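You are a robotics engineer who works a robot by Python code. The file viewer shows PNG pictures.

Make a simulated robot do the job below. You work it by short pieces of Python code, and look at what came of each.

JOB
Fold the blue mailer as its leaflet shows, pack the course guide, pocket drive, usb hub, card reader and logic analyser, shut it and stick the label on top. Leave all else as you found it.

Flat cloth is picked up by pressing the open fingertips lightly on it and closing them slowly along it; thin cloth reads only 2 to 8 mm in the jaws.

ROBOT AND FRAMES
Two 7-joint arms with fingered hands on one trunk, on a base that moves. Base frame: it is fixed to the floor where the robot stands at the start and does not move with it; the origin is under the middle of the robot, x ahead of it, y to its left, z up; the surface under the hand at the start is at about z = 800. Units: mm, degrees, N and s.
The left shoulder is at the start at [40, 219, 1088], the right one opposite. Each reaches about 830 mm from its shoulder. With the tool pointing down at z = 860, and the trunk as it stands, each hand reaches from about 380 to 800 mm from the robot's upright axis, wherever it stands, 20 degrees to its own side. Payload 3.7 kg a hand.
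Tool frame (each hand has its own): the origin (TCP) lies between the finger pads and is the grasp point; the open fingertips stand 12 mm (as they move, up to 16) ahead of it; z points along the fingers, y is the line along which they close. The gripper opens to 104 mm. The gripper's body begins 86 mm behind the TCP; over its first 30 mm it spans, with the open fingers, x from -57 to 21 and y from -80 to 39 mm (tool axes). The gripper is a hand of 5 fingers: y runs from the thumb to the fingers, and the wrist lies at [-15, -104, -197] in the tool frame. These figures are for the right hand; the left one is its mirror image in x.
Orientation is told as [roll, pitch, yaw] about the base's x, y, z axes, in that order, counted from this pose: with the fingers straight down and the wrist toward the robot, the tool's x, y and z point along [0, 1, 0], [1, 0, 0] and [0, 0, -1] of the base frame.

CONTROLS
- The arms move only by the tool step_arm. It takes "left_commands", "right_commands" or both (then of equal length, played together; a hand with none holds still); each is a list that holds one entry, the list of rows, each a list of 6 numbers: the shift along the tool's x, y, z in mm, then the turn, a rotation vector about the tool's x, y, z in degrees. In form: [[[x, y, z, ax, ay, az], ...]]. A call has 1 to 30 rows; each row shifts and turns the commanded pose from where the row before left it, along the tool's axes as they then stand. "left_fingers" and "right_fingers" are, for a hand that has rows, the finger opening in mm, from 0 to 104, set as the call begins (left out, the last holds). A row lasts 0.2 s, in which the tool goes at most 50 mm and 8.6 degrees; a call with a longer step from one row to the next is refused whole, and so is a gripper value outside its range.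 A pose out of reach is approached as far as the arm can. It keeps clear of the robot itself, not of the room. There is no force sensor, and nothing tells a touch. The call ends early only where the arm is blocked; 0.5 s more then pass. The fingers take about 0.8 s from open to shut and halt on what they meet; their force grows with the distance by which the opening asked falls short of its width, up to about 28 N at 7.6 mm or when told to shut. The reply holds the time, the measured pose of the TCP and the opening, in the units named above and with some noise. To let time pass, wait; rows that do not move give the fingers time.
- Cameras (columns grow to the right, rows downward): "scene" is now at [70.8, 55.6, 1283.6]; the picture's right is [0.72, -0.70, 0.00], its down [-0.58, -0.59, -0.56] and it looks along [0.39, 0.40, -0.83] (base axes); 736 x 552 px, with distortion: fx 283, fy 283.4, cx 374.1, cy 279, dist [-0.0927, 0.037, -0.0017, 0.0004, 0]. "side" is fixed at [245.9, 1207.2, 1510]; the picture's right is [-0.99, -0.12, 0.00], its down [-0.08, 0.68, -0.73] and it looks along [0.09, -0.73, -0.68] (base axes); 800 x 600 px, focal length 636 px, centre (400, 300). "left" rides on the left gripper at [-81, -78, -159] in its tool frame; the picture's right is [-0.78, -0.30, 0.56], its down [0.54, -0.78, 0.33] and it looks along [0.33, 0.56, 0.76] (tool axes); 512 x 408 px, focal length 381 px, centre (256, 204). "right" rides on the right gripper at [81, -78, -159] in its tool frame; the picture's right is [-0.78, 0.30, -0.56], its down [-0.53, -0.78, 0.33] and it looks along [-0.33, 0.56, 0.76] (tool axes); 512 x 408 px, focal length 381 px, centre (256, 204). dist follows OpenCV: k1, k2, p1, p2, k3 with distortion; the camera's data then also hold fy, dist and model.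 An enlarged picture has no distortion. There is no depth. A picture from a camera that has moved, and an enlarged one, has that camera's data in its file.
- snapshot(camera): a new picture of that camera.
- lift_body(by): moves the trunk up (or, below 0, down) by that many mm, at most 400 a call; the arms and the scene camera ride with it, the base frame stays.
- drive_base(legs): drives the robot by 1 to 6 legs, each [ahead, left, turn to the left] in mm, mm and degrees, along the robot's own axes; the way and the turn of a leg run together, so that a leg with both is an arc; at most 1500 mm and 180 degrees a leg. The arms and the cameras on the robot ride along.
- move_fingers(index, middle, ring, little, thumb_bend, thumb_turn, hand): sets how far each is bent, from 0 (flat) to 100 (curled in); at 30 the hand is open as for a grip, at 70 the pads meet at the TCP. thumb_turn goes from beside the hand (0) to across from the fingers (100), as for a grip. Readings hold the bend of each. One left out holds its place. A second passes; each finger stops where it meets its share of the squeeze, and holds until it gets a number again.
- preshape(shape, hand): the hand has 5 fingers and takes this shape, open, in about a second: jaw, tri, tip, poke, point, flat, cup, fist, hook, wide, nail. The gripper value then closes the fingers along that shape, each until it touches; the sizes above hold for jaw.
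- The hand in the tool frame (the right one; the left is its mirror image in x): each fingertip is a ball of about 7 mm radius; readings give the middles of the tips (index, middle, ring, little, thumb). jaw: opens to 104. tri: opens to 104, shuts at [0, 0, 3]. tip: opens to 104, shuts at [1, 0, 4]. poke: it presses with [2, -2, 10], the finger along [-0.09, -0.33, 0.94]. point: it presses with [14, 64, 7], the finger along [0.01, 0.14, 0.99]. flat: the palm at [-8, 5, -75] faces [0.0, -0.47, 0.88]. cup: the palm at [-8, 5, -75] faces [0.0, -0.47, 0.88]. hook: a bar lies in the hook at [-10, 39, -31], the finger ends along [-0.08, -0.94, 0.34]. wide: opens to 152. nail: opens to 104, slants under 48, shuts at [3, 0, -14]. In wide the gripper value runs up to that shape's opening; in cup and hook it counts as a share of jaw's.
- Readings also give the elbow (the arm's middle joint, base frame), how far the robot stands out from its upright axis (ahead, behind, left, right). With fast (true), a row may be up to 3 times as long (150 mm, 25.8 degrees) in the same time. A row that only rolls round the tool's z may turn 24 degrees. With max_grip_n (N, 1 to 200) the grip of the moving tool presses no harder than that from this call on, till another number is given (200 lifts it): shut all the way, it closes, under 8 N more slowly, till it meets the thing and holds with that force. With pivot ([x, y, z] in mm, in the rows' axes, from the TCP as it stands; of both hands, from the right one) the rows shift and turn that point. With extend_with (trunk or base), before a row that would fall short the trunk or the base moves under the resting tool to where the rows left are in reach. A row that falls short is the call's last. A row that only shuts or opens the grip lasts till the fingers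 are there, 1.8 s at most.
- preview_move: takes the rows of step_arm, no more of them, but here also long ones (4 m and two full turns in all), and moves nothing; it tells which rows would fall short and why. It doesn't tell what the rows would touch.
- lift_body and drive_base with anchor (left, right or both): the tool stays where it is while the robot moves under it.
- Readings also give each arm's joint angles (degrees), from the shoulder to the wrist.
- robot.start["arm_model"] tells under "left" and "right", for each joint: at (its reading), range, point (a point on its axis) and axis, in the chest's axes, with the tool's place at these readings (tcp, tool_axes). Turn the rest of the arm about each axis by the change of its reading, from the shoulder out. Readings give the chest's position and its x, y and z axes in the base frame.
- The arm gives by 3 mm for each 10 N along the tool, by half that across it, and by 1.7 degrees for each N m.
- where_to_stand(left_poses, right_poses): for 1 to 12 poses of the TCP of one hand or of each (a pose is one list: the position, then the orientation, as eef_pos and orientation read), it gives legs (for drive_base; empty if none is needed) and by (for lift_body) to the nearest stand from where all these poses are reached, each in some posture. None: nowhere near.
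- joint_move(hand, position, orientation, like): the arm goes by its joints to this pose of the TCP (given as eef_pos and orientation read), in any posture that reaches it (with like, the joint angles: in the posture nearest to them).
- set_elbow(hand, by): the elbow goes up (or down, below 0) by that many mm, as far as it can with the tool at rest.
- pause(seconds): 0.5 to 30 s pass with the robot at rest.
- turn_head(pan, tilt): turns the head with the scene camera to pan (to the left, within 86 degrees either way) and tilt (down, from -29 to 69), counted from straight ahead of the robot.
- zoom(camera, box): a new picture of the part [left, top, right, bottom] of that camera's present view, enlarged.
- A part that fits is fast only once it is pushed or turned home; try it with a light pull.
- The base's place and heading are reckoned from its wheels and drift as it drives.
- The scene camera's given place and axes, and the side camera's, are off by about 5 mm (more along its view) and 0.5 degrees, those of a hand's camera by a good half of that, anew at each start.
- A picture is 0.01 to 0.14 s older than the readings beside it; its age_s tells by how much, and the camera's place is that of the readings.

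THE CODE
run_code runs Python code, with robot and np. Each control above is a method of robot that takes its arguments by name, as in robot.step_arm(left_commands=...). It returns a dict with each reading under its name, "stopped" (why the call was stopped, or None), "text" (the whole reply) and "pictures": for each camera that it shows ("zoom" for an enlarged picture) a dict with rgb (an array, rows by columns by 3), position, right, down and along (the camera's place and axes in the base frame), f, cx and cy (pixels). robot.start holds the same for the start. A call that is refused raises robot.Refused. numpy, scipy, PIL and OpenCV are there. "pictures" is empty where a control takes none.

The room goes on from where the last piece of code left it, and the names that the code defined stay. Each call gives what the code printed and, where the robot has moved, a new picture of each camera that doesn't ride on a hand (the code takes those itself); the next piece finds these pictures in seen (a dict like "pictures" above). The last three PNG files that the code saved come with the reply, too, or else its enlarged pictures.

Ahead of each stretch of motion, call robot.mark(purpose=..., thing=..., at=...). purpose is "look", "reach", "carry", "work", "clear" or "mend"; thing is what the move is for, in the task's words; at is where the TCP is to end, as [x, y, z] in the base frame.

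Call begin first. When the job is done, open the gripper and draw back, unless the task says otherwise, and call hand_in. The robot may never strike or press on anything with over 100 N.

Request:
begin()

```text
The code runs in /workdir/runs/start0.
time_s: 0.0
left_eef_pos: [156.0, 569.0, 954.2]
left_orientation: [-0.2, 0.0, 0.0]
left_finger_gap: 103.6
left_shape: jaw
left_bend: [30.0, 30.0, 30.0, 30.0, 30.0, 97.0]
left_fingertips: [[-5.9, 58.2, 3.7], [10.8, 58.4, 3.9], [27.9, 60.2, 0.4], [43.2, 56.6, -20.0], [-0.4, -59.2, 1.6]]
left_joint angles: [-48.4, 44.9, 98.0, 113.4, 91.4, -101.6, -21.8]
left_elbow: [-121.1, 455.4, 950.8]
right_eef_pos: [417.2, 84.4, 972.1]
right_orientation: [0.0, 0.0, 0.0]
right_finger_gap: 103.5
right_shape: jaw
right_bend: [30.0, 30.0, 30.0, 30.0, 30.0, 97.0]
right_fingertips: [[6.1, 58.4, 3.0], [-11.2, 59.0, 4.6], [-27.8, 59.4, -0.2], [-43.7, 57.4, -18.5], [0.5, -59.1, 1.9]]
right_joint angles: [106.1, 4.5, -89.1, 104.8, -110.4, 94.4, -80.6]
right_elbow: [347.3, -224.7, 1176.4]
trunk travel left (down, up): [-325.0, 146.0]
robot x, y, heading: [0.4, -1.4, -0.3]
stands out: [493.0, 388.0, 632.0, 280.0]
chest position: [-0.2, 2.7, 1088.5]
chest axes: [[1.0, 0.0, 0.0002], [0.0, 1.0, -0.0025], [-0.0002, 0.0025, 1.0]]
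head pan, tilt: [45.7, 55.9]
at 0 s; pictures: scene, side
```

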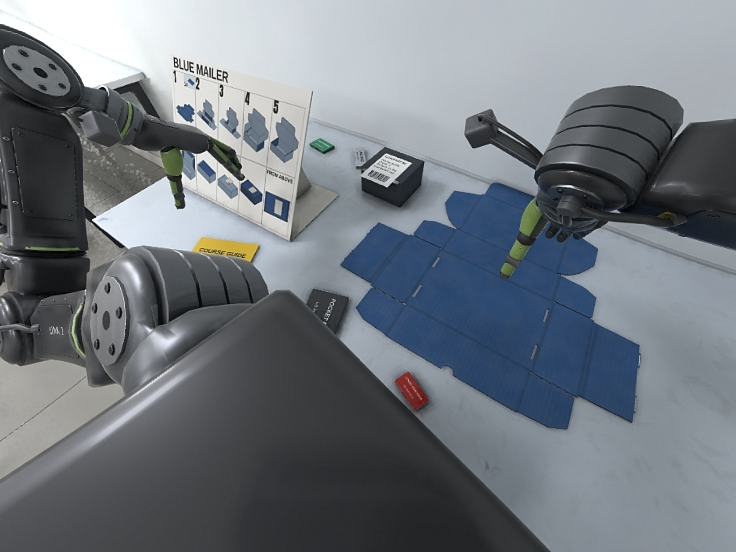

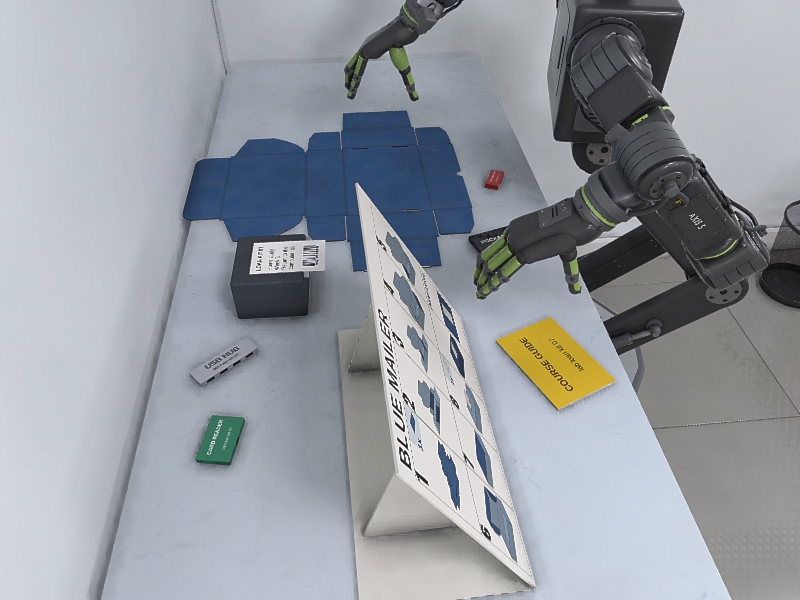

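```python
print(robot.start.keys())
print(robot.start['arm_model'])
from PIL import Image
def save(p,name):
    Image.fromarray(np.asarray(p['rgb']).astype(np.uint8)).save(name)
r=robot.zoom(camera='scene',box=[160,45,325,250])
print({k:(v if k!='rgb' else v.shape) for k,v in r['pictures']['zoom'].items()})
save(r['pictures']['zoom'],'a.png')
r=robot.zoom(camera='scene',box=[330,170,650,440])
save(r['pictures']['zoom'],'b.png')
r=robot.zoom(camera='side',box=[170,100,520,350])
save(r['pictures']['zoom'],'c.png')
```

```text
dict_keys(['stopped', 'text', 'time_s', 'left_eef_pos', 'left_orientation', 'left_finger_gap', 'left_shape', 'left_bend', 'left_fingertips', 'left_joint angles', 'left_elbow', 'right_eef_pos', 'right_orientation', 'right_finger_gap', 'right_shape', 'right_bend', 'right_fingertips', 'right_joint angles', 'right_elbow', 'trunk travel left (down, up)', 'robot x, y, heading', 'stands out', 'chest position', 'chest axes', 'head pan, tilt', 'pictures', 'arm_model'])
{'left': {'at': [-48.42, 44.93, 98.02, 113.43, 91.44, -101.59, -21.78], 'range': [[-66.0, 170.0], [-23.0, 147.0], [-147.0, 147.0], [2.0, 144.0], [-164.0, 164.0], [-115.0, 115.0], [-172.0, 172.0]], 'point': [[40.2, 147.9, 1.0], [40.2, 216.4, 1.1], [-10.2, 283.8, -43.4], [-119.2, 454.8, -135.9], [-68.7, 507.2, -73.5], [51.9, 579.0, 67.7], [84.9, 579.1, 23.8]], 'axis': [[0.0, -1.0, -0.0025], [0.6635, 0.0019, -0.7481], [0.5297, -0.7074, 0.468], [0.7308, 0.1005, -0.6752], [-0.6057, -0.3606, -0.7093], [0.2963, -0.9295, 0.2196], [-0.6017, -0.0031, 0.7987]], 'slides': [False, False, False, False, False, False, False], 'tcp': [156.3, 564.7, -129.6], 'tool_axes': [[0.0001, 1.0, 0.004], [1.0, -0.0001, -0.0002], [-0.0002, 0.004, -1.0]]}, 'right': {'at': [106.14, 4.5, -89.15, 104.81, -110.36, 94.36, -80.55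], 'range': [[-66.0, 170.0], [-23.0, 147.0], [-147.0, 147.0], [2.0, 144.0], [-164.0, 164.0], [-115.0, 115.0], [-172.0, 172.0]], 'point': [[40.2, -153.3, 0.2], [40.2, -221.8, 0.0], [131.3, -229.4, 26.4], [345.4, -227.0, 88.6], [347.8, -131.2, 91.0], [312.7, 64.6, 84.4], [345.8, 64.8, 40.4]], 'axis': [[0.0, -1.0, -0.0025], [0.2779, 0.0024, -0.9606], [0.9577, -0.0791, 0.2768], [-0.279, -0.0172, 0.9601], [-0.1761, 0.9838, -0.0335], [-0.7879, -0.1613, -0.5943], [0.6017, 0.0032, -0.7987]], 'slides': [False, False, False, False, False, False, False], 'tcp': [417.1, 80.4, -112.8], 'tool_axes': [[0.0004, 1.0, 0.0043], [1.0, -0.0004, -0.0001], [-0.0001, 0.0043, -1.0]]}}
{'position': array([  70.8,   55.6, 1283.6]), 'right': array([ 0.7159, -0.6982,  0.0018]), 'down': array([-0.5781, -0.5943, -0.5591]), 'along': array([ 0.3915,  0.3992, -0.8291]), 'f': 716.2, 'cx': 717.3, 'cy': 623.7, 'age_s': 0.103, 'rgb': (550, 736, 3)}
at 0 s; pictures: a.png, b.png, c.png
```

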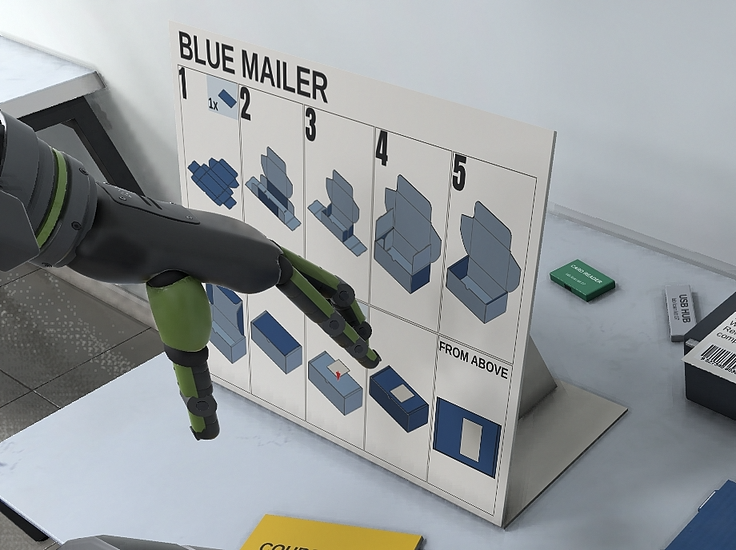

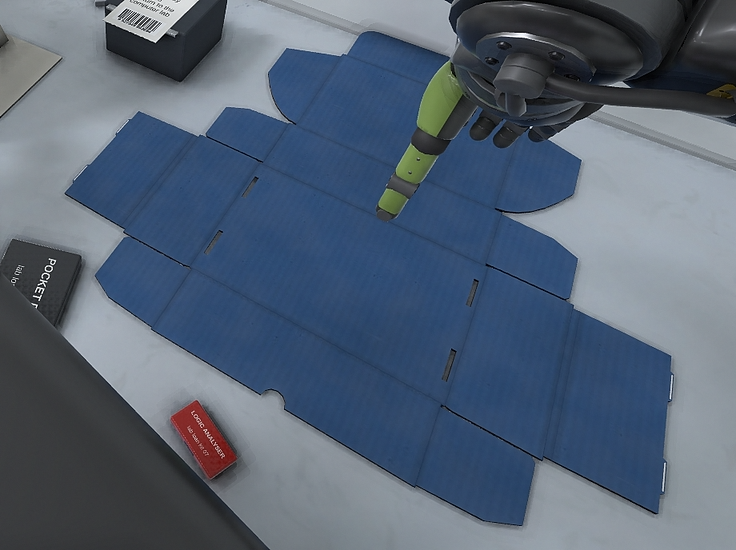

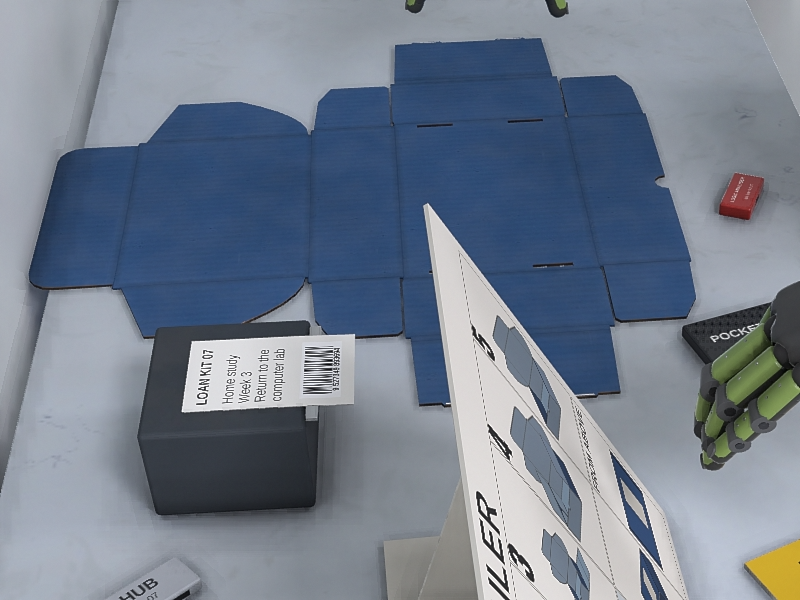

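```python
r=robot.zoom(camera='scene',box=[170,85,245,150]); save(r['pictures']['zoom'],'a.png')
r=robot.zoom(camera='scene',box=[228,95,308,175]); save(r['pictures']['zoom'],'b.png')
r=robot.zoom(camera='scene',box=[175,145,300,235]); save(r['pictures']['zoom'],'c.png')
```

```text
at 0 s; pictures: a.png, b.png, c.png
```

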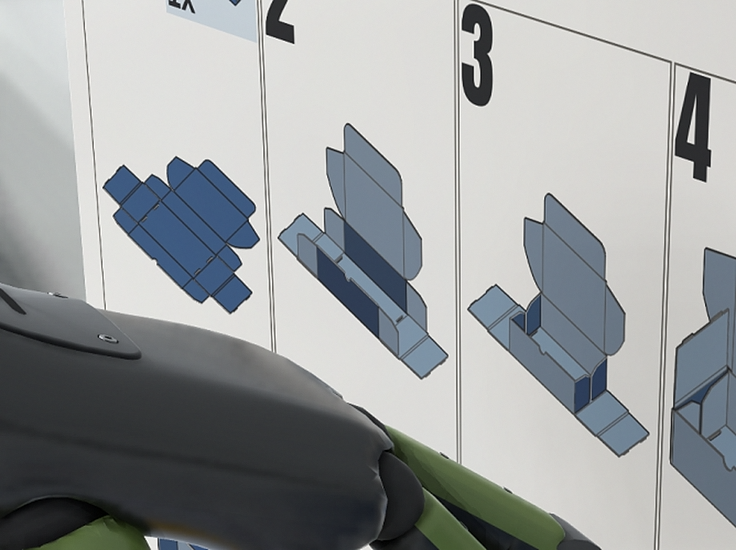

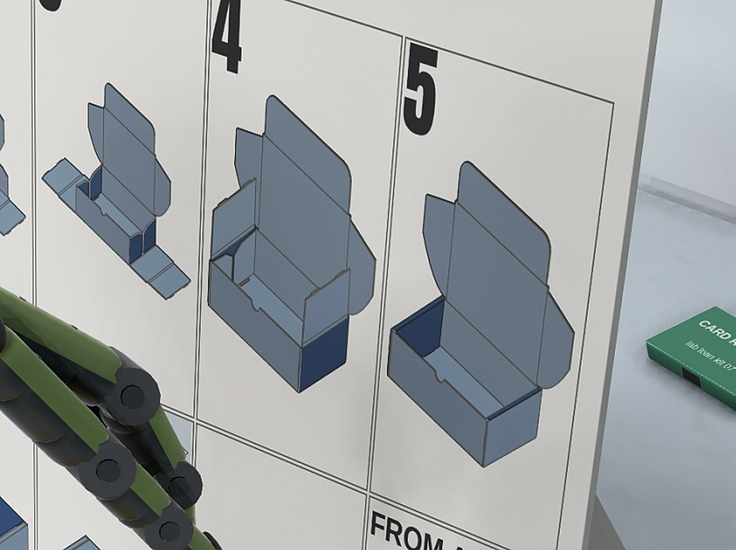

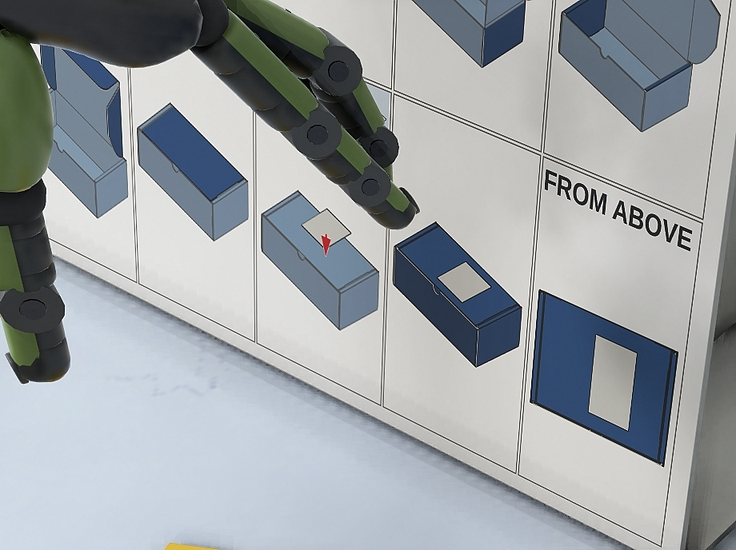

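```python
r=robot.snapshot(camera='left'); save(r['pictures']['left'],'a.png')
r=robot.snapshot(camera='right'); save(r['pictures']['right'],'b.png')
r=robot.zoom(camera='side',box=[340,180,560,600]); save(r['pictures']['zoom'],'c.png')
```

```text
at 0 s; pictures: a.png, b.png, c.png
```

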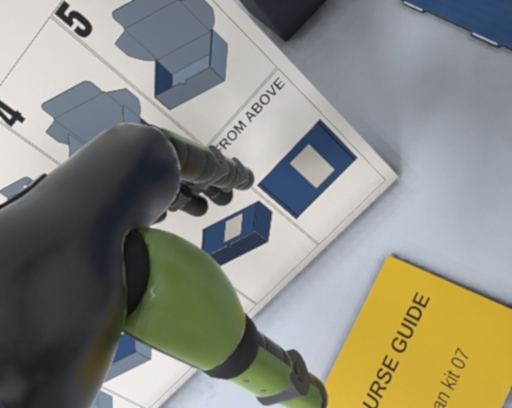

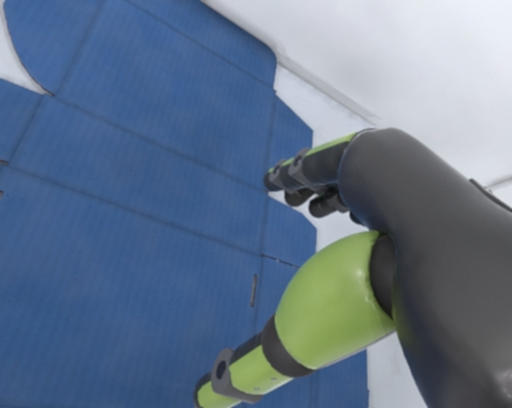

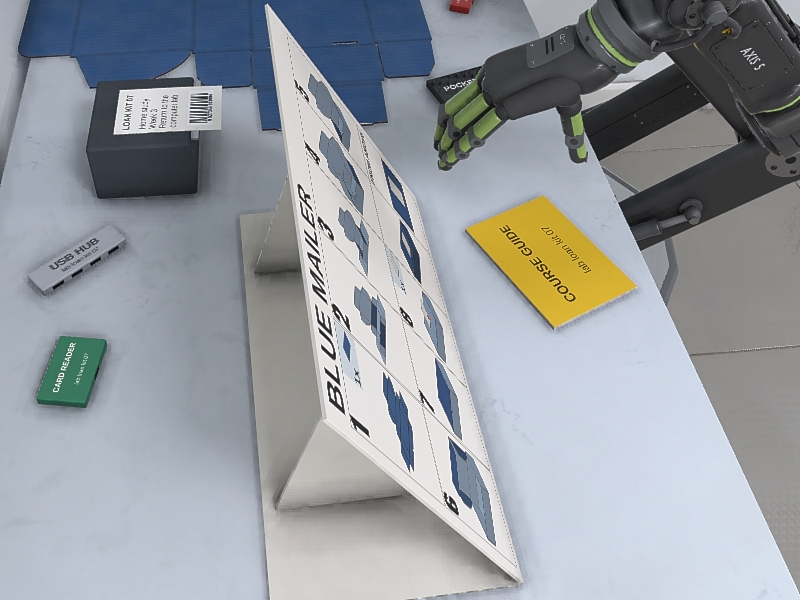

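```python
import cv2, pickle
from scipy.spatial.transform import Rotation as Rot
np.set_printoptions(precision=1,suppress=True,linewidth=160)
def ray(p,u,v):
    fy=p.get('fy',p['f'])
    if p.get('dist') is not None:
        K=np.array([[p['f'],0,p['cx']],[0,fy,p['cy']],[0,0,1.]])
        x,y=cv2.undistortPoints(np.array([[[u,v]]],float),K,np.array(p['dist'],float))[0,0]
    else:
        x,y=(u-p['cx'])/p['f'],(v-p['cy'])/fy
    d=np.array(p['right'])*x+np.array(p['down'])*y+np.array(p['along'])
    return np.array(p['position'],float),d/np.linalg.norm(d)
def hit(p,u,v,z):
    o,d=ray(p,u,v); return o+d*(z-o[2])/d[2]
def proj(p,P):
    P=np.atleast_2d(np.array(P,float))-np.array(p['position'])
    x=P@np.array(p['right']);y=P@np.array(p['down']);z=P@np.array(p['along'])
    x=x/z;y=y/z
    if p.get('dist') is not None:
        k1,k2,p1,p2,k3=p['dist'];r2=x*x+y*y;k=1+k1*r2+k2*r2**2+k3*r2**3
        x,y=x*k+2*p1*x*y+p2*(r2+2*x*x),y*k+p1*(r2+2*y*y)+2*p2*x*y
    return np.stack([x*p['f']+p['cx'],y*p.get('fy',p['f'])+p['cy']],1)
def tri(*obs):
    A=np.zeros((3,3));b=np.zeros(3);rs=[]
    for p,u,v in obs:
        o,d=ray(p,u,v);M=np.eye(3)-np.outer(d,d);A+=M;b+=M@o;rs.append((o,M))
    X=np.linalg.solve(A,b)
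    return X,[round(float(np.linalg.norm(M@(X-o))),1) for o,M in rs]
def Z(cam,box,name=None):
    p=robot.zoom(camera=cam,box=[int(b) for b in box])['pictures']['zoom']
    if name: save(p,name)
    return p
def S(cam,name=None):
    p=robot.snapshot(camera=cam)['pictures'][cam]
    if name: save(p,name)
    return p
def ortho(ps,x0,x1,y0,y1,z,s=1.5,name=None,grid=50):
    # picture: up = +x, right = -y
    H=int((x1-x0)*s);W=int((y1-y0)*s)
    xs=x1-(np.arange(H)+.5)/s; ys=y1-(np.arange(W)+.5)/s
    X,Y=np.meshgrid(xs,ys,indexing='ij');P=np.stack([X.ravel(),Y.ravel(),np.full(X.size,z)],1)
    out=np.zeros((H,W,3),np.uint8)
    if isinstance(ps,dict): ps=[ps]
    for p in ps:
        uv=proj(p,P).astype(np.float32).reshape(H,W,2);rgb=np.asarray(p['rgb']).astype(np.uint8)
        m=(uv[...,0]>0)&(uv[...,0]<rgb.shape[1]-1)&(uv[...,1]>0)&(uv[...,1]<rgb.shape[0]-1)&(((P-np.array(p['position']))@np.array(p['along'])).reshape(H,W)>0)
        im=cv2.remap(rgb,uv[...,0],uv[...,1],cv2.INTER_LINEAR);out[m]=im[m]
    if grid:
        for x in range(int(np.ceil(x0/grid)*grid),int(x1)+1,grid):
            r=int((x1-x)*s);cv2.line(out,(0,r),(12,r),(255,0,0),1);cv2.putText(out,str(x),(14,r+4),0,.4,(255,0,0),1)
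            for y in range(int(np.ceil(y0/grid)*grid),int(y1)+1,grid):
                cv2.drawMarker(out,(int((y1-y)*s),r),(255,255,0),cv2.MARKER_CROSS,5,1)
        for y in range(int(np.ceil(y0/grid)*grid),int(y1)+1,grid):
            c=int((y1-y)*s);cv2.line(out,(c,0),(c,12),(255,0,0),1);cv2.putText(out,str(y),(c-12,24),0,.4,(255,0,0),1)
    if name: Image.fromarray(out).save(name)
    return out
sc0=S('scene');sd0=S('side')
scB=Z('scene',[330,170,650,440]); sdB=Z('side',[170,100,520,350])
pairs={'Rtab_far':((671,352),(396,44)),'Rtab_near':((657,514),(541,38)),'frontRear_tip':((522,525),(616,75)),'Lfront':((96,276),(694,307)),'slotRfar':((473,292),(435,125)),'slotRnear':((450,365),(525,121)),'slotLnear':((213,242),(553,265)),'Ltabnear':((65,193),(621,393)),'Ltabfar':((138,111),(419,405)),'notch':((273,392),(657,182))}
for k,(a,b) in pairs.items(): print(k,*tri((scB,*a),(sdB,*b)))
ortho([sc0,scB],100,850,-300,450,800,1.3,'a.png')
ortho([sd0,sdB],0,850,-300,1000,800,1.0,'b.png')
```

```text
Rtab_far [ 547.3 -161.   809.7] [1.7, 1.7]
Rtab_near [ 400.5 -198.1  806.4] [2.6, 2.6]
frontRear_tip [ 316.9 -127.2  807.3] [2.3, 2.3]
Lfront [225.2 258.4 813.2] [1.7, 1.7]
slotRfar [479.9  -8.  806.6] [2.8, 2.8]
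slotRnear [396.1 -27.8 805.8] [2.6, 2.6]
slotLnear [342.7 206.5 806.3] [3.6, 3.6]
Ltabnear [274.4 362.4 804.3] [3.0, 3.0]
Ltabfar [422.2 396.3 804.3] [4.1, 4.1]
notch [263.2  68.5 807.6] [4.0, 4.0]
at 0 s; pictures: a.png, b.png
```

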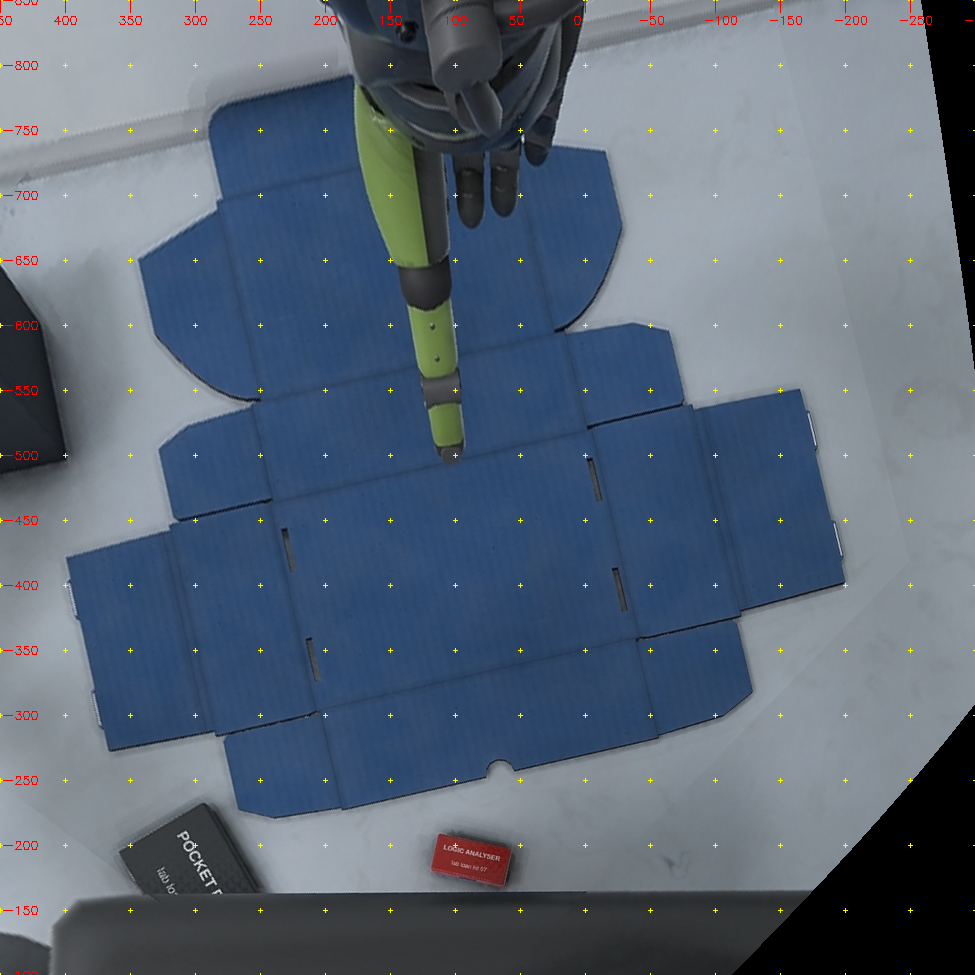

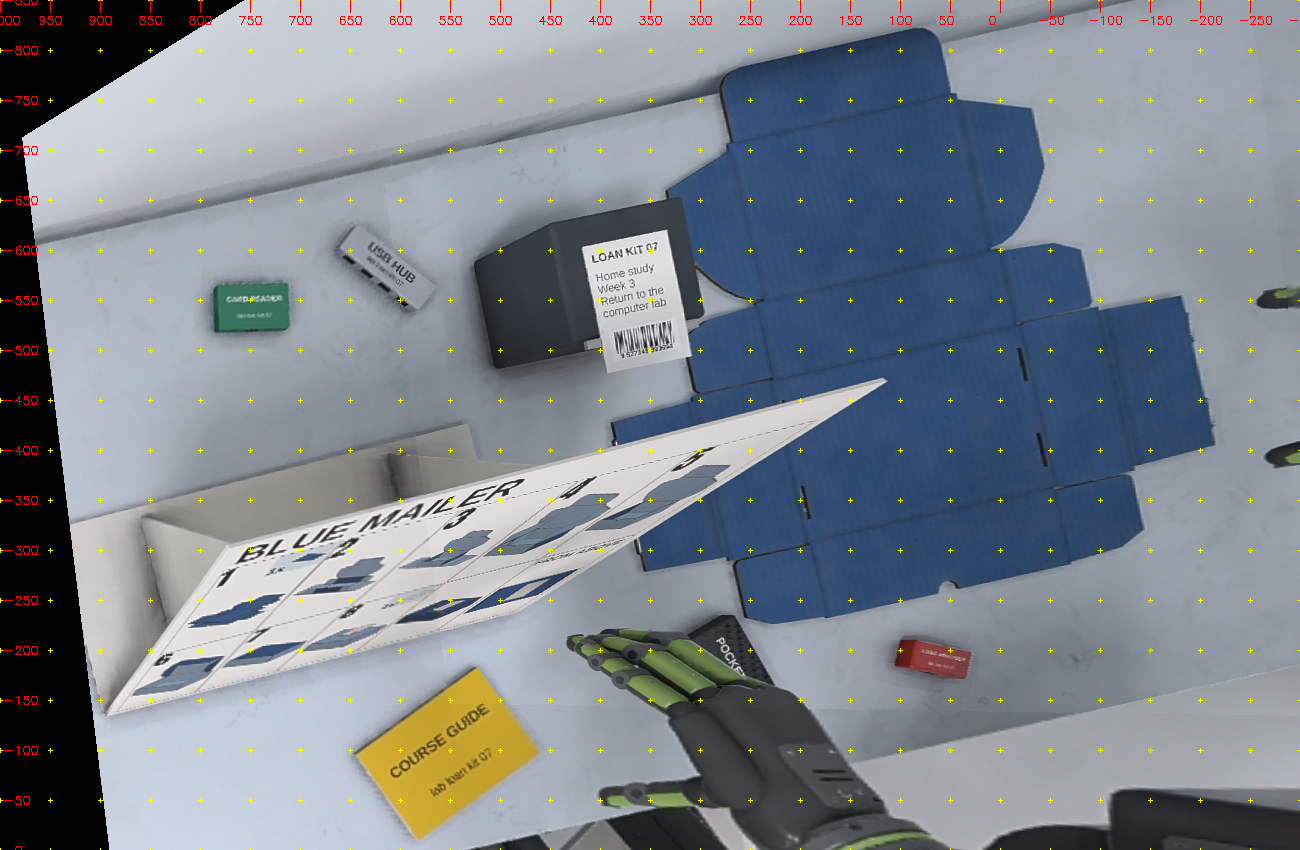

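```python
a=Z('side',[400,190,520,280],'a.png')
b=Z('side',[175,170,315,275],'b.png')
c=Z('scene',[335,215,455,335],'c.png')
```

```text
at 0 s; pictures: a.png, b.png, c.png
```

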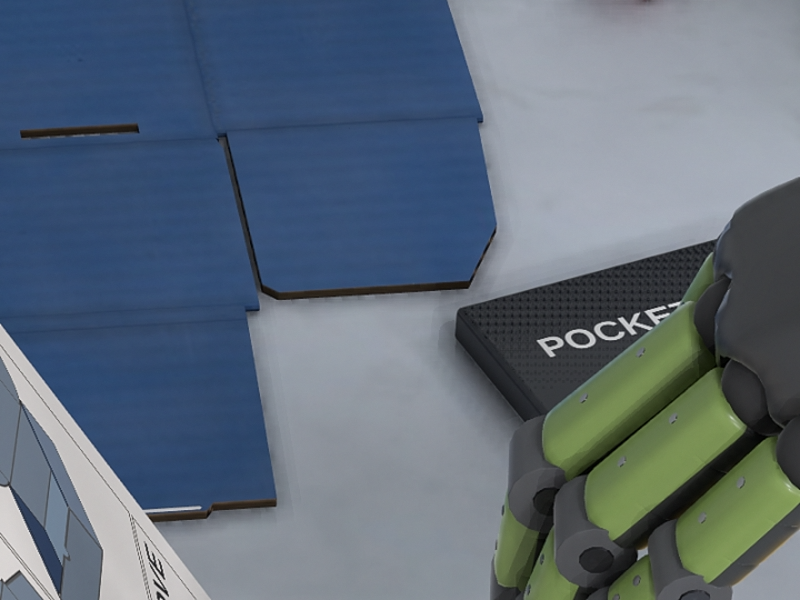

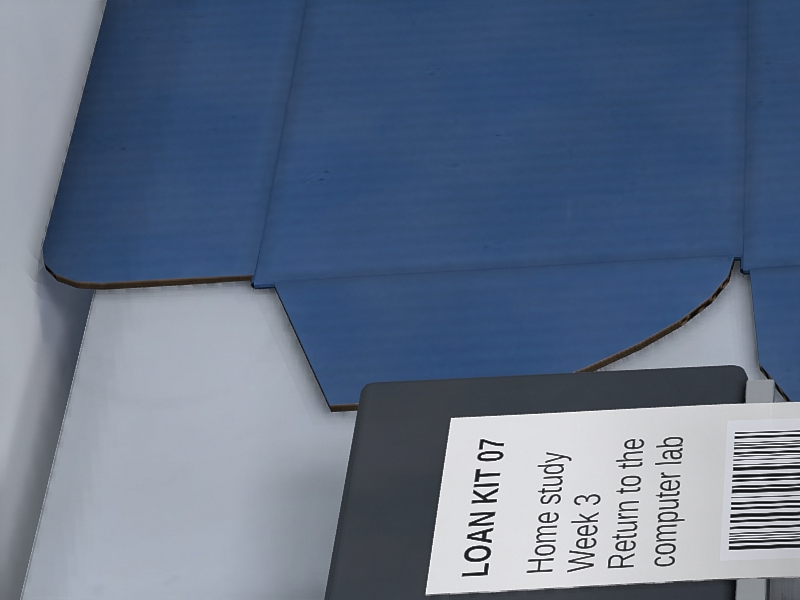

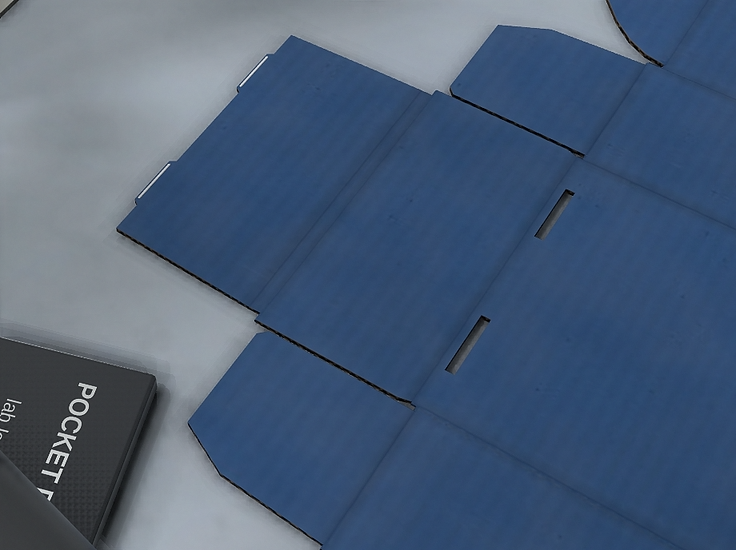

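```python
a=Z('scene',[520,330,650,440],'a.png')
b=Z('scene',[345,130,440,215],'b.png')
c=Z('side',[220,220,350,325],'c.png')
```

```text
at 0 s; pictures: a.png, b.png, c.png
```

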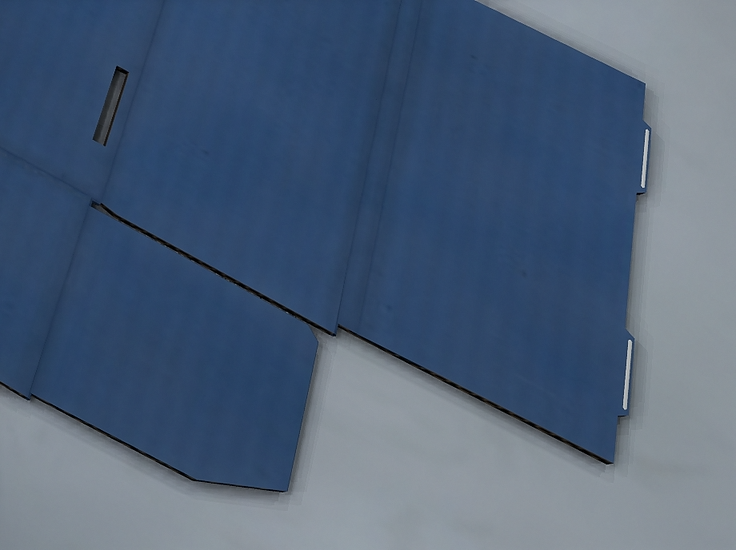

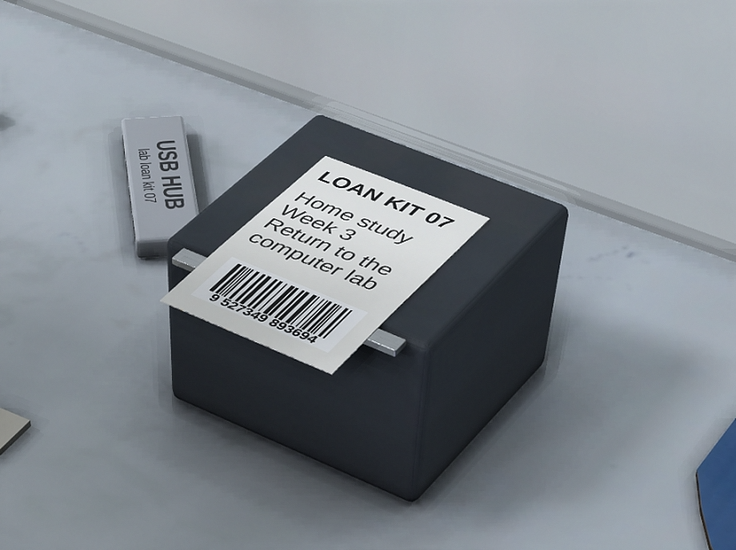

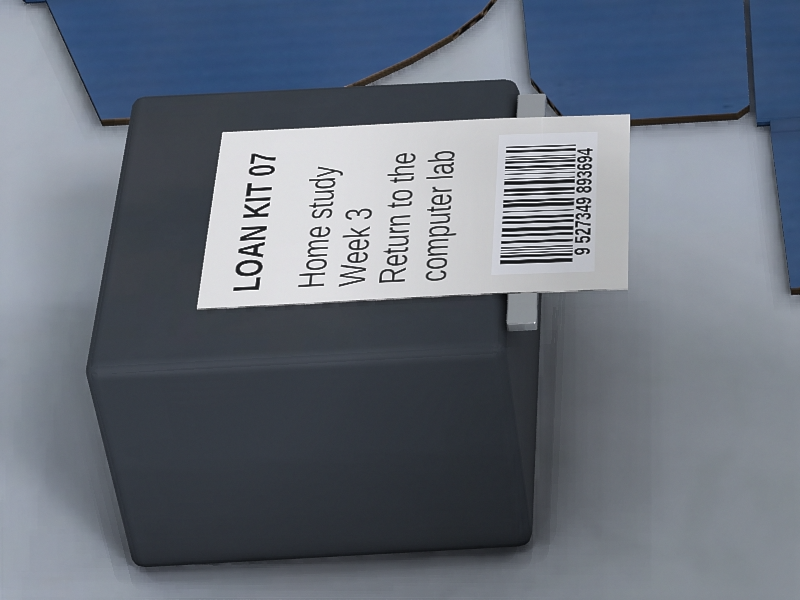

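```python
import os
print(os.cpu_count())
print([m for m in dir(robot) if not m.startswith('_')])
a=Z('side',[325,10,458,110],'a.png')
b=Z('scene',[150,105,275,215],'b.png')
c=Z('side',[460,195,600,305],'c.png')
```

```text
2
['Refused', 'start']
at 0 s; pictures: a.png, b.png, c.png
```

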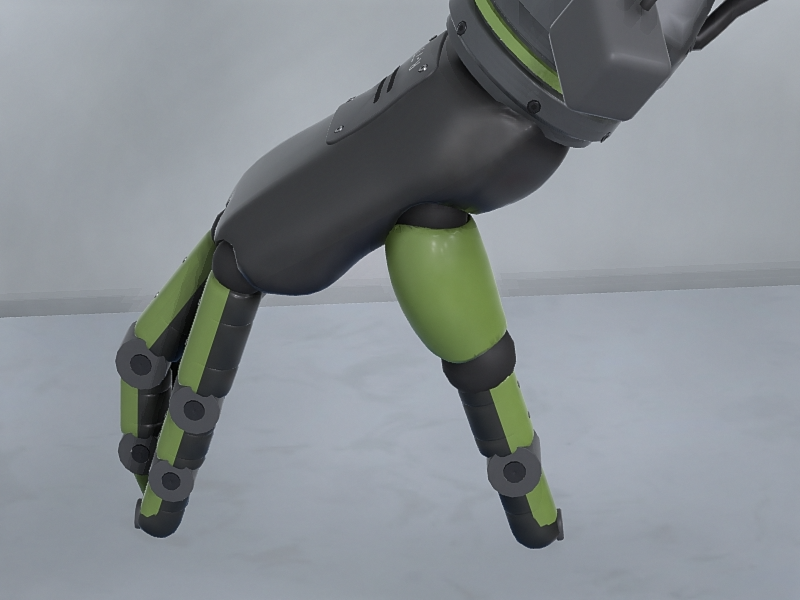

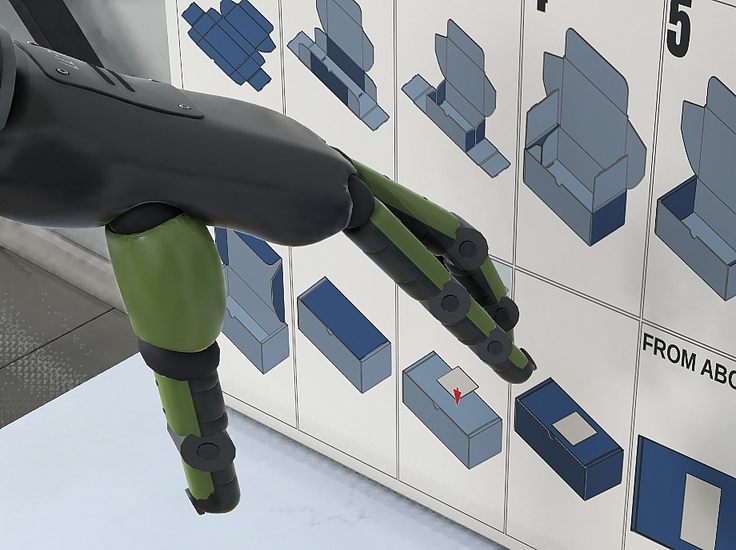

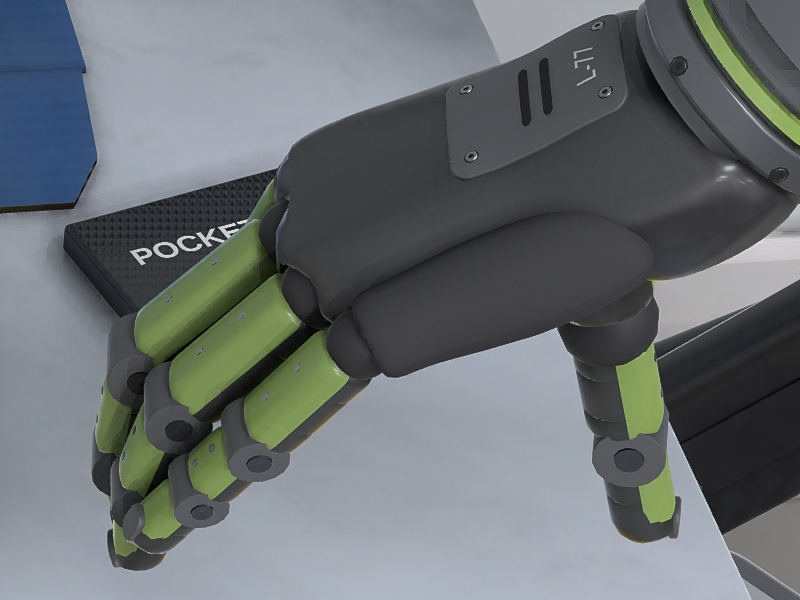

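```python
R0=np.array([[0,1,0],[1,0,0],[0,0,-1.]]).T
def Rm(rpy): return Rot.from_euler('xyz',rpy,degrees=True).as_matrix()@R0
def rpy(R): return Rot.from_matrix(R@R0.T).as_euler('xyz',degrees=True)
def Rz(a): return Rot.from_euler('z',a,degrees=True).as_matrix()
AM=robot.start['arm_model']
def rod(a,t):
    K=np.array([[0,-a[2],a[1]],[a[2],0,-a[0]],[-a[1],a[0],0]]);return np.eye(3)+np.sin(t)*K+(1-np.cos(t))*K@K
ARM={h:dict(at=np.array(m['at']),rng=np.array(m['range']),pt=np.array(m['point']),ax=np.array(m['axis'])/np.linalg.norm(m['axis'],axis=1)[:,None],tcp=np.array(m['tcp']),R=np.array(m['tool_axes']).T) for h,m in AM.items()}
def fk(h,q):
    m=ARM[h];R=np.eye(3);t=np.zeros(3);P=[];A=[]
    for i in range(7):
        P.append(R@m['pt'][i]+t);A.append(R@m['ax'][i])
        Ri=rod(m['ax'][i],np.radians(q[i]-m['at'][i]));t=t+R@(m['pt'][i]-Ri@m['pt'][i]);R=R@Ri
    return R@m['tcp']+t,R@m['R'],np.array(P),np.array(A)
def ik(h,p,R,q0,it=60,cen=0.02):
    m=ARM[h];q=np.array(q0,float);lo,hi=m['rng'].T;mid=(lo+hi)/2;hw=(hi-lo)/2
    for k in range(it):
        x,Rc,P,A=fk(h,q);e=np.r_[p-x,200*Rot.from_matrix(R@Rc.T).as_rotvec()]
        J=np.r_[np.cross(A,x-P).T,200*A.T]
        w=np.ones(7)
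        Ji=J.T@np.linalg.inv(J@J.T+25*np.eye(6));dq=Ji@e
        if k<it-12: dq+=(np.eye(7)-Ji@J)@(-((q-mid)/hw)**5*cen*10)
        dq*=min(1,.3/max(1e-9,abs(dq).max()));q=np.clip(q+np.degrees(dq),lo+1,hi-1)
    x,Rc,P,A=fk(h,q);err=np.linalg.norm(np.r_[p-x,200*Rot.from_matrix(R@Rc.T).as_rotvec()])
    return q,err,min((q-lo).min(),(hi-q).min()),P
for h in ('left','right'):
    x,R,P,A=fk(h,ARM[h]['at']);print(h,np.linalg.norm(P[3]-P[1]),np.linalg.norm(P[5]-P[3]),R.T@(P[5]-x))
# high-res top view in the blank's frame
zs=[Z('scene',b) for b in ([335,205,470,306],[335,270,470,371],[420,175,555,276],[420,270,555,371],[420,335,555,436],[515,215,650,316],[515,290,650,391],[515,335,650,436])]
def orthoB(ps,C,yaw,u0,u1,v0,v1,z,s=2,name=None,grid=20):
    Rr=Rz(yaw);qs=[]
    if isinstance(ps,dict): ps=[ps]
    for p in ps:
        q=dict(p);q['position']=Rr.T@(np.array(p['position'])-np.array([C[0],C[1],0]))
        for k in('right','down','along'):q[k]=Rr.T@np.array(p[k])
        qs.append(q)
    return ortho(qs,u0,u1,v0,v1,z,s,name,grid)
o=orthoB([scB]+zs,[412,99],13.1,-190,420,-320,320,803,2,'a.png',20)
zd=[Z('side',b) for b in ([175,105,345,232],[175,170,345,297],[315,105,485,232],[315,170,485,297])]
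o=orthoB([sdB]+zd,[412,99],13.1,-190,420,-320,320,803,2,'b.png',20)
```

```text
left 317.82372472803223 293.51969269539654 [  15.1 -104.4 -197.2]
right 317.8427913292985 293.45781638934073 [ -15.  -104.4 -197.3]
at 0 s; pictures: a.png, b.png
```

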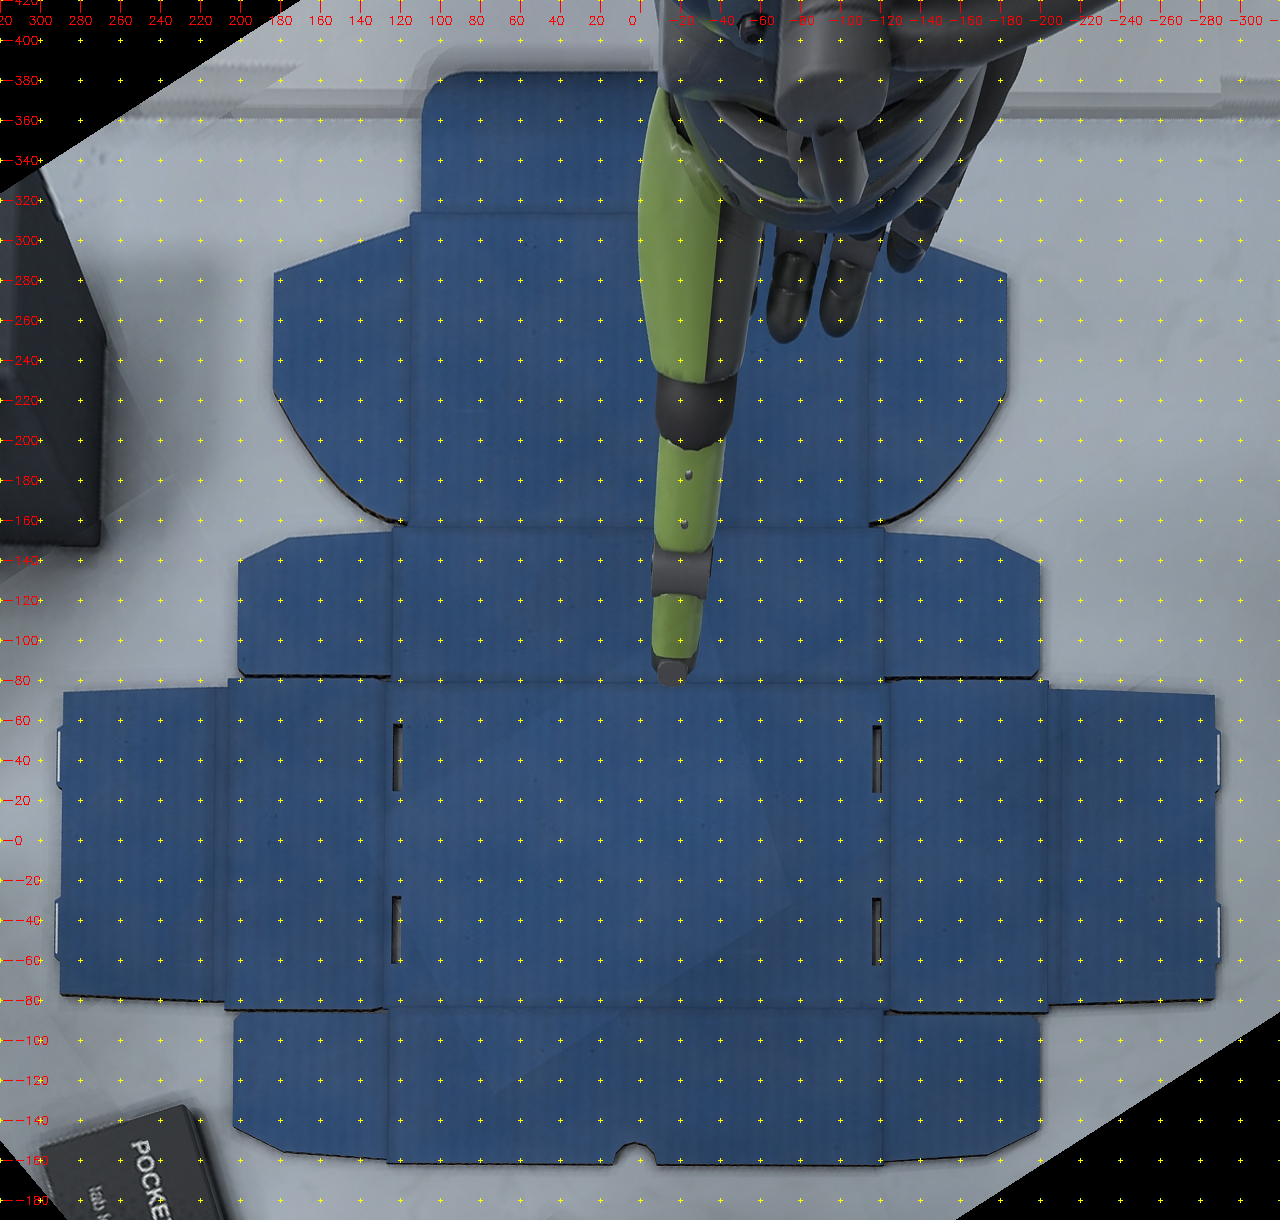

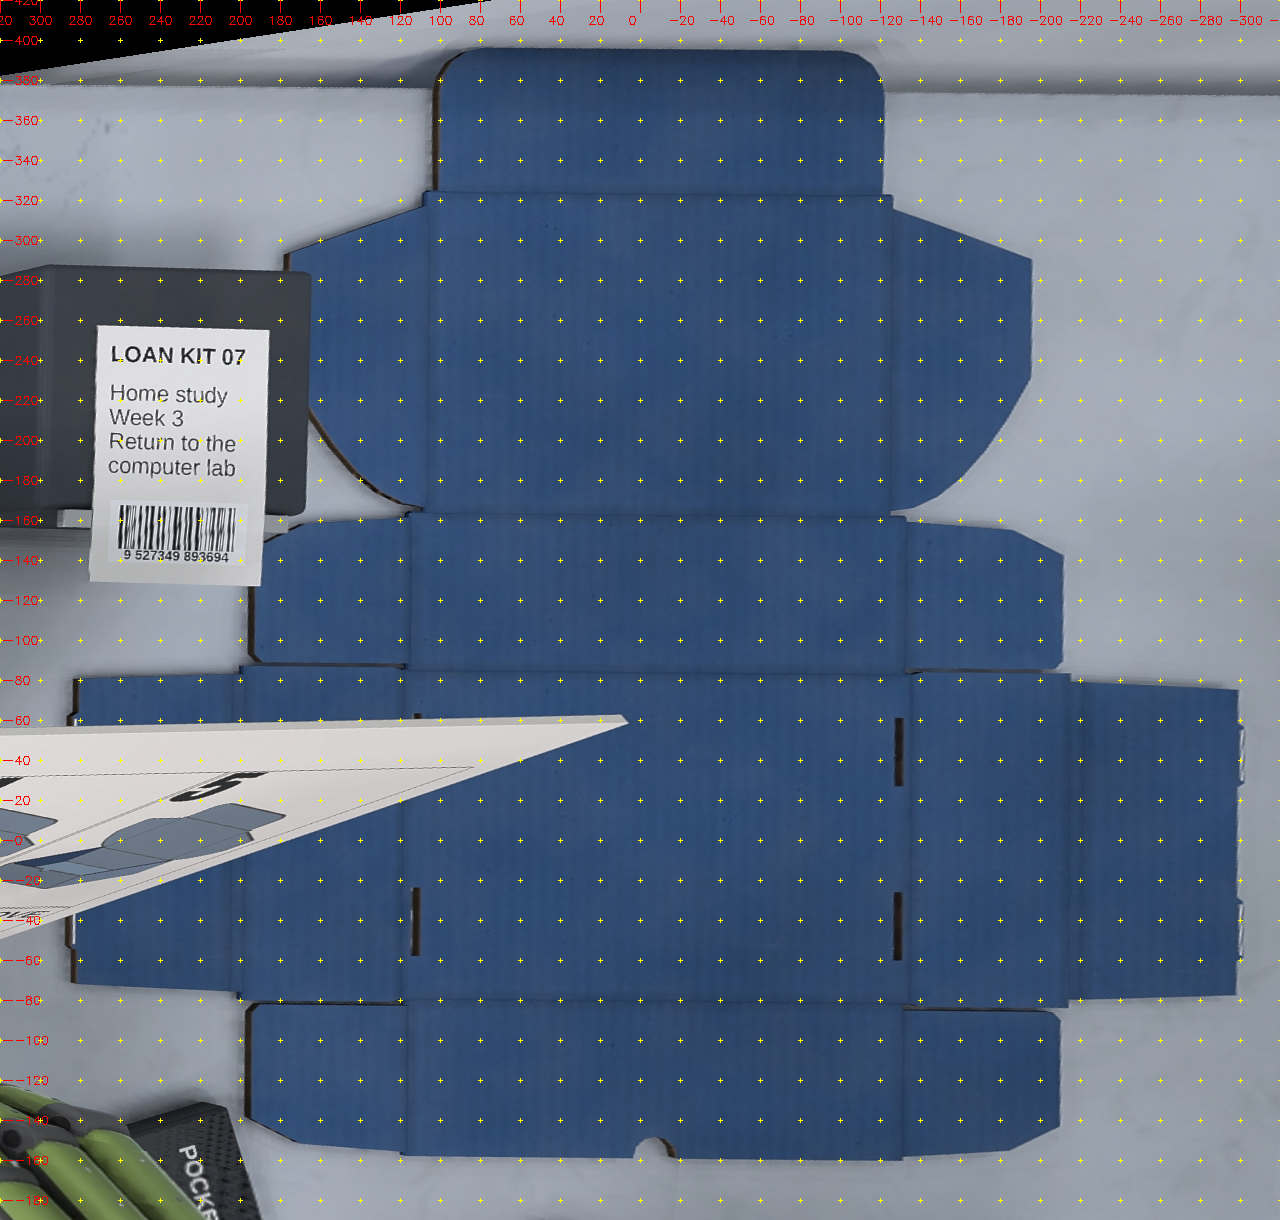

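```python
rng_=np.random.default_rng(0)
def best_ik(h,p,R,seeds=None,n=6):
    m=ARM[h];out=[]
    sg=1 if h=='right' else -1
    qR=ARM['right']['at'];qm=qR if h=='right' else qR*np.array([1,1,-1,1,-1,-1,-1])
    S_=list(seeds or [])+[m['at'],qm]+[rng_.uniform(*m['rng'].T) for _ in range(n)]
    for s in S_:
        q,e,mg,P=ik(h,p,R,s,it=45)
        out.append((e<2,mg if e<2 else -e,q,P))
    out.sort(key=lambda t:(-t[0],-t[1]));return out[0]
def reachT(h,uvz,o,D,v0=0,hd=0,lift=0):
    Rr=Rz(-hd);p=Rr@(np.array(uvz,float)-np.array([-D,v0,1088.5+lift]));R=Rr@Rm(o)
    ok,mg,q,P=best_ik(h,p,R)
    return f"{'ok' if ok else 'NO'} m={mg:.0f} q={np.round(q)} elbow={np.round(P[3])} wrist={np.round(P[5])}"
print(fk('left',ARM['right']['at']*np.array([1,1,-1,1,-1,-1,-1]))[:2])
for D in (423,500,560,600):
  for lift in (0,100):
    print(D,lift)
    print('  front',reachT('right',[-140,-70,812],[0,-20,0],D,lift=lift))
    print('  hold ',reachT('left',[0,60,812],[0,0,-80],D,lift=lift))
    print('  vgap ',reachT('right',[175,-130,812],[0,-20,70],D,lift=lift))
    print('  side ',reachT('right',[0,-270,812],[0,-20,90],D,lift=lift))
a=Z('side',[500,0,800,380],'a.png')
```

```text
(array([114.2, 496.5, 229.1]), array([[ 0.5,  0.2, -0.8],
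       [-0.9,  0.2, -0.4],
       [ 0.1,  0.9,  0.3]]))
423 0
Traceback (most recent call last):
  File "code9", line 20, in <module>
    print('  front',reachT('right',[-140,-70,812],[0,-20,0],D,lift=lift))
                    ~~~~~~^^^^^^^^^^^^^^^^^^^^^^^^^^^^^^^^^^^^^^^^^^^^^^
  File "code9", line 14, in reachT
    ok,mg,q,P=best_ik(h,p,R)
              ~~~~~~~^^^^^^^
  File "code9", line 11, in best_ik
    out.sort(key=lambda t:(-t[0],-t[1]));return out[0]
    ~~~~~~~~^^^^^^^^^^^^^^^^^^^^^^^^^^^^
  File "code9", line 11, in <lambda>
    out.sort(key=lambda t:(-t[0],-t[1]));return out[0]
                           ^^^^^
TypeError: The numpy boolean negative, the `-` operator, is not supported, use the `~` operator or the logical_not function instead.
at 0 s; pictures: none, as the robot has not moved
```

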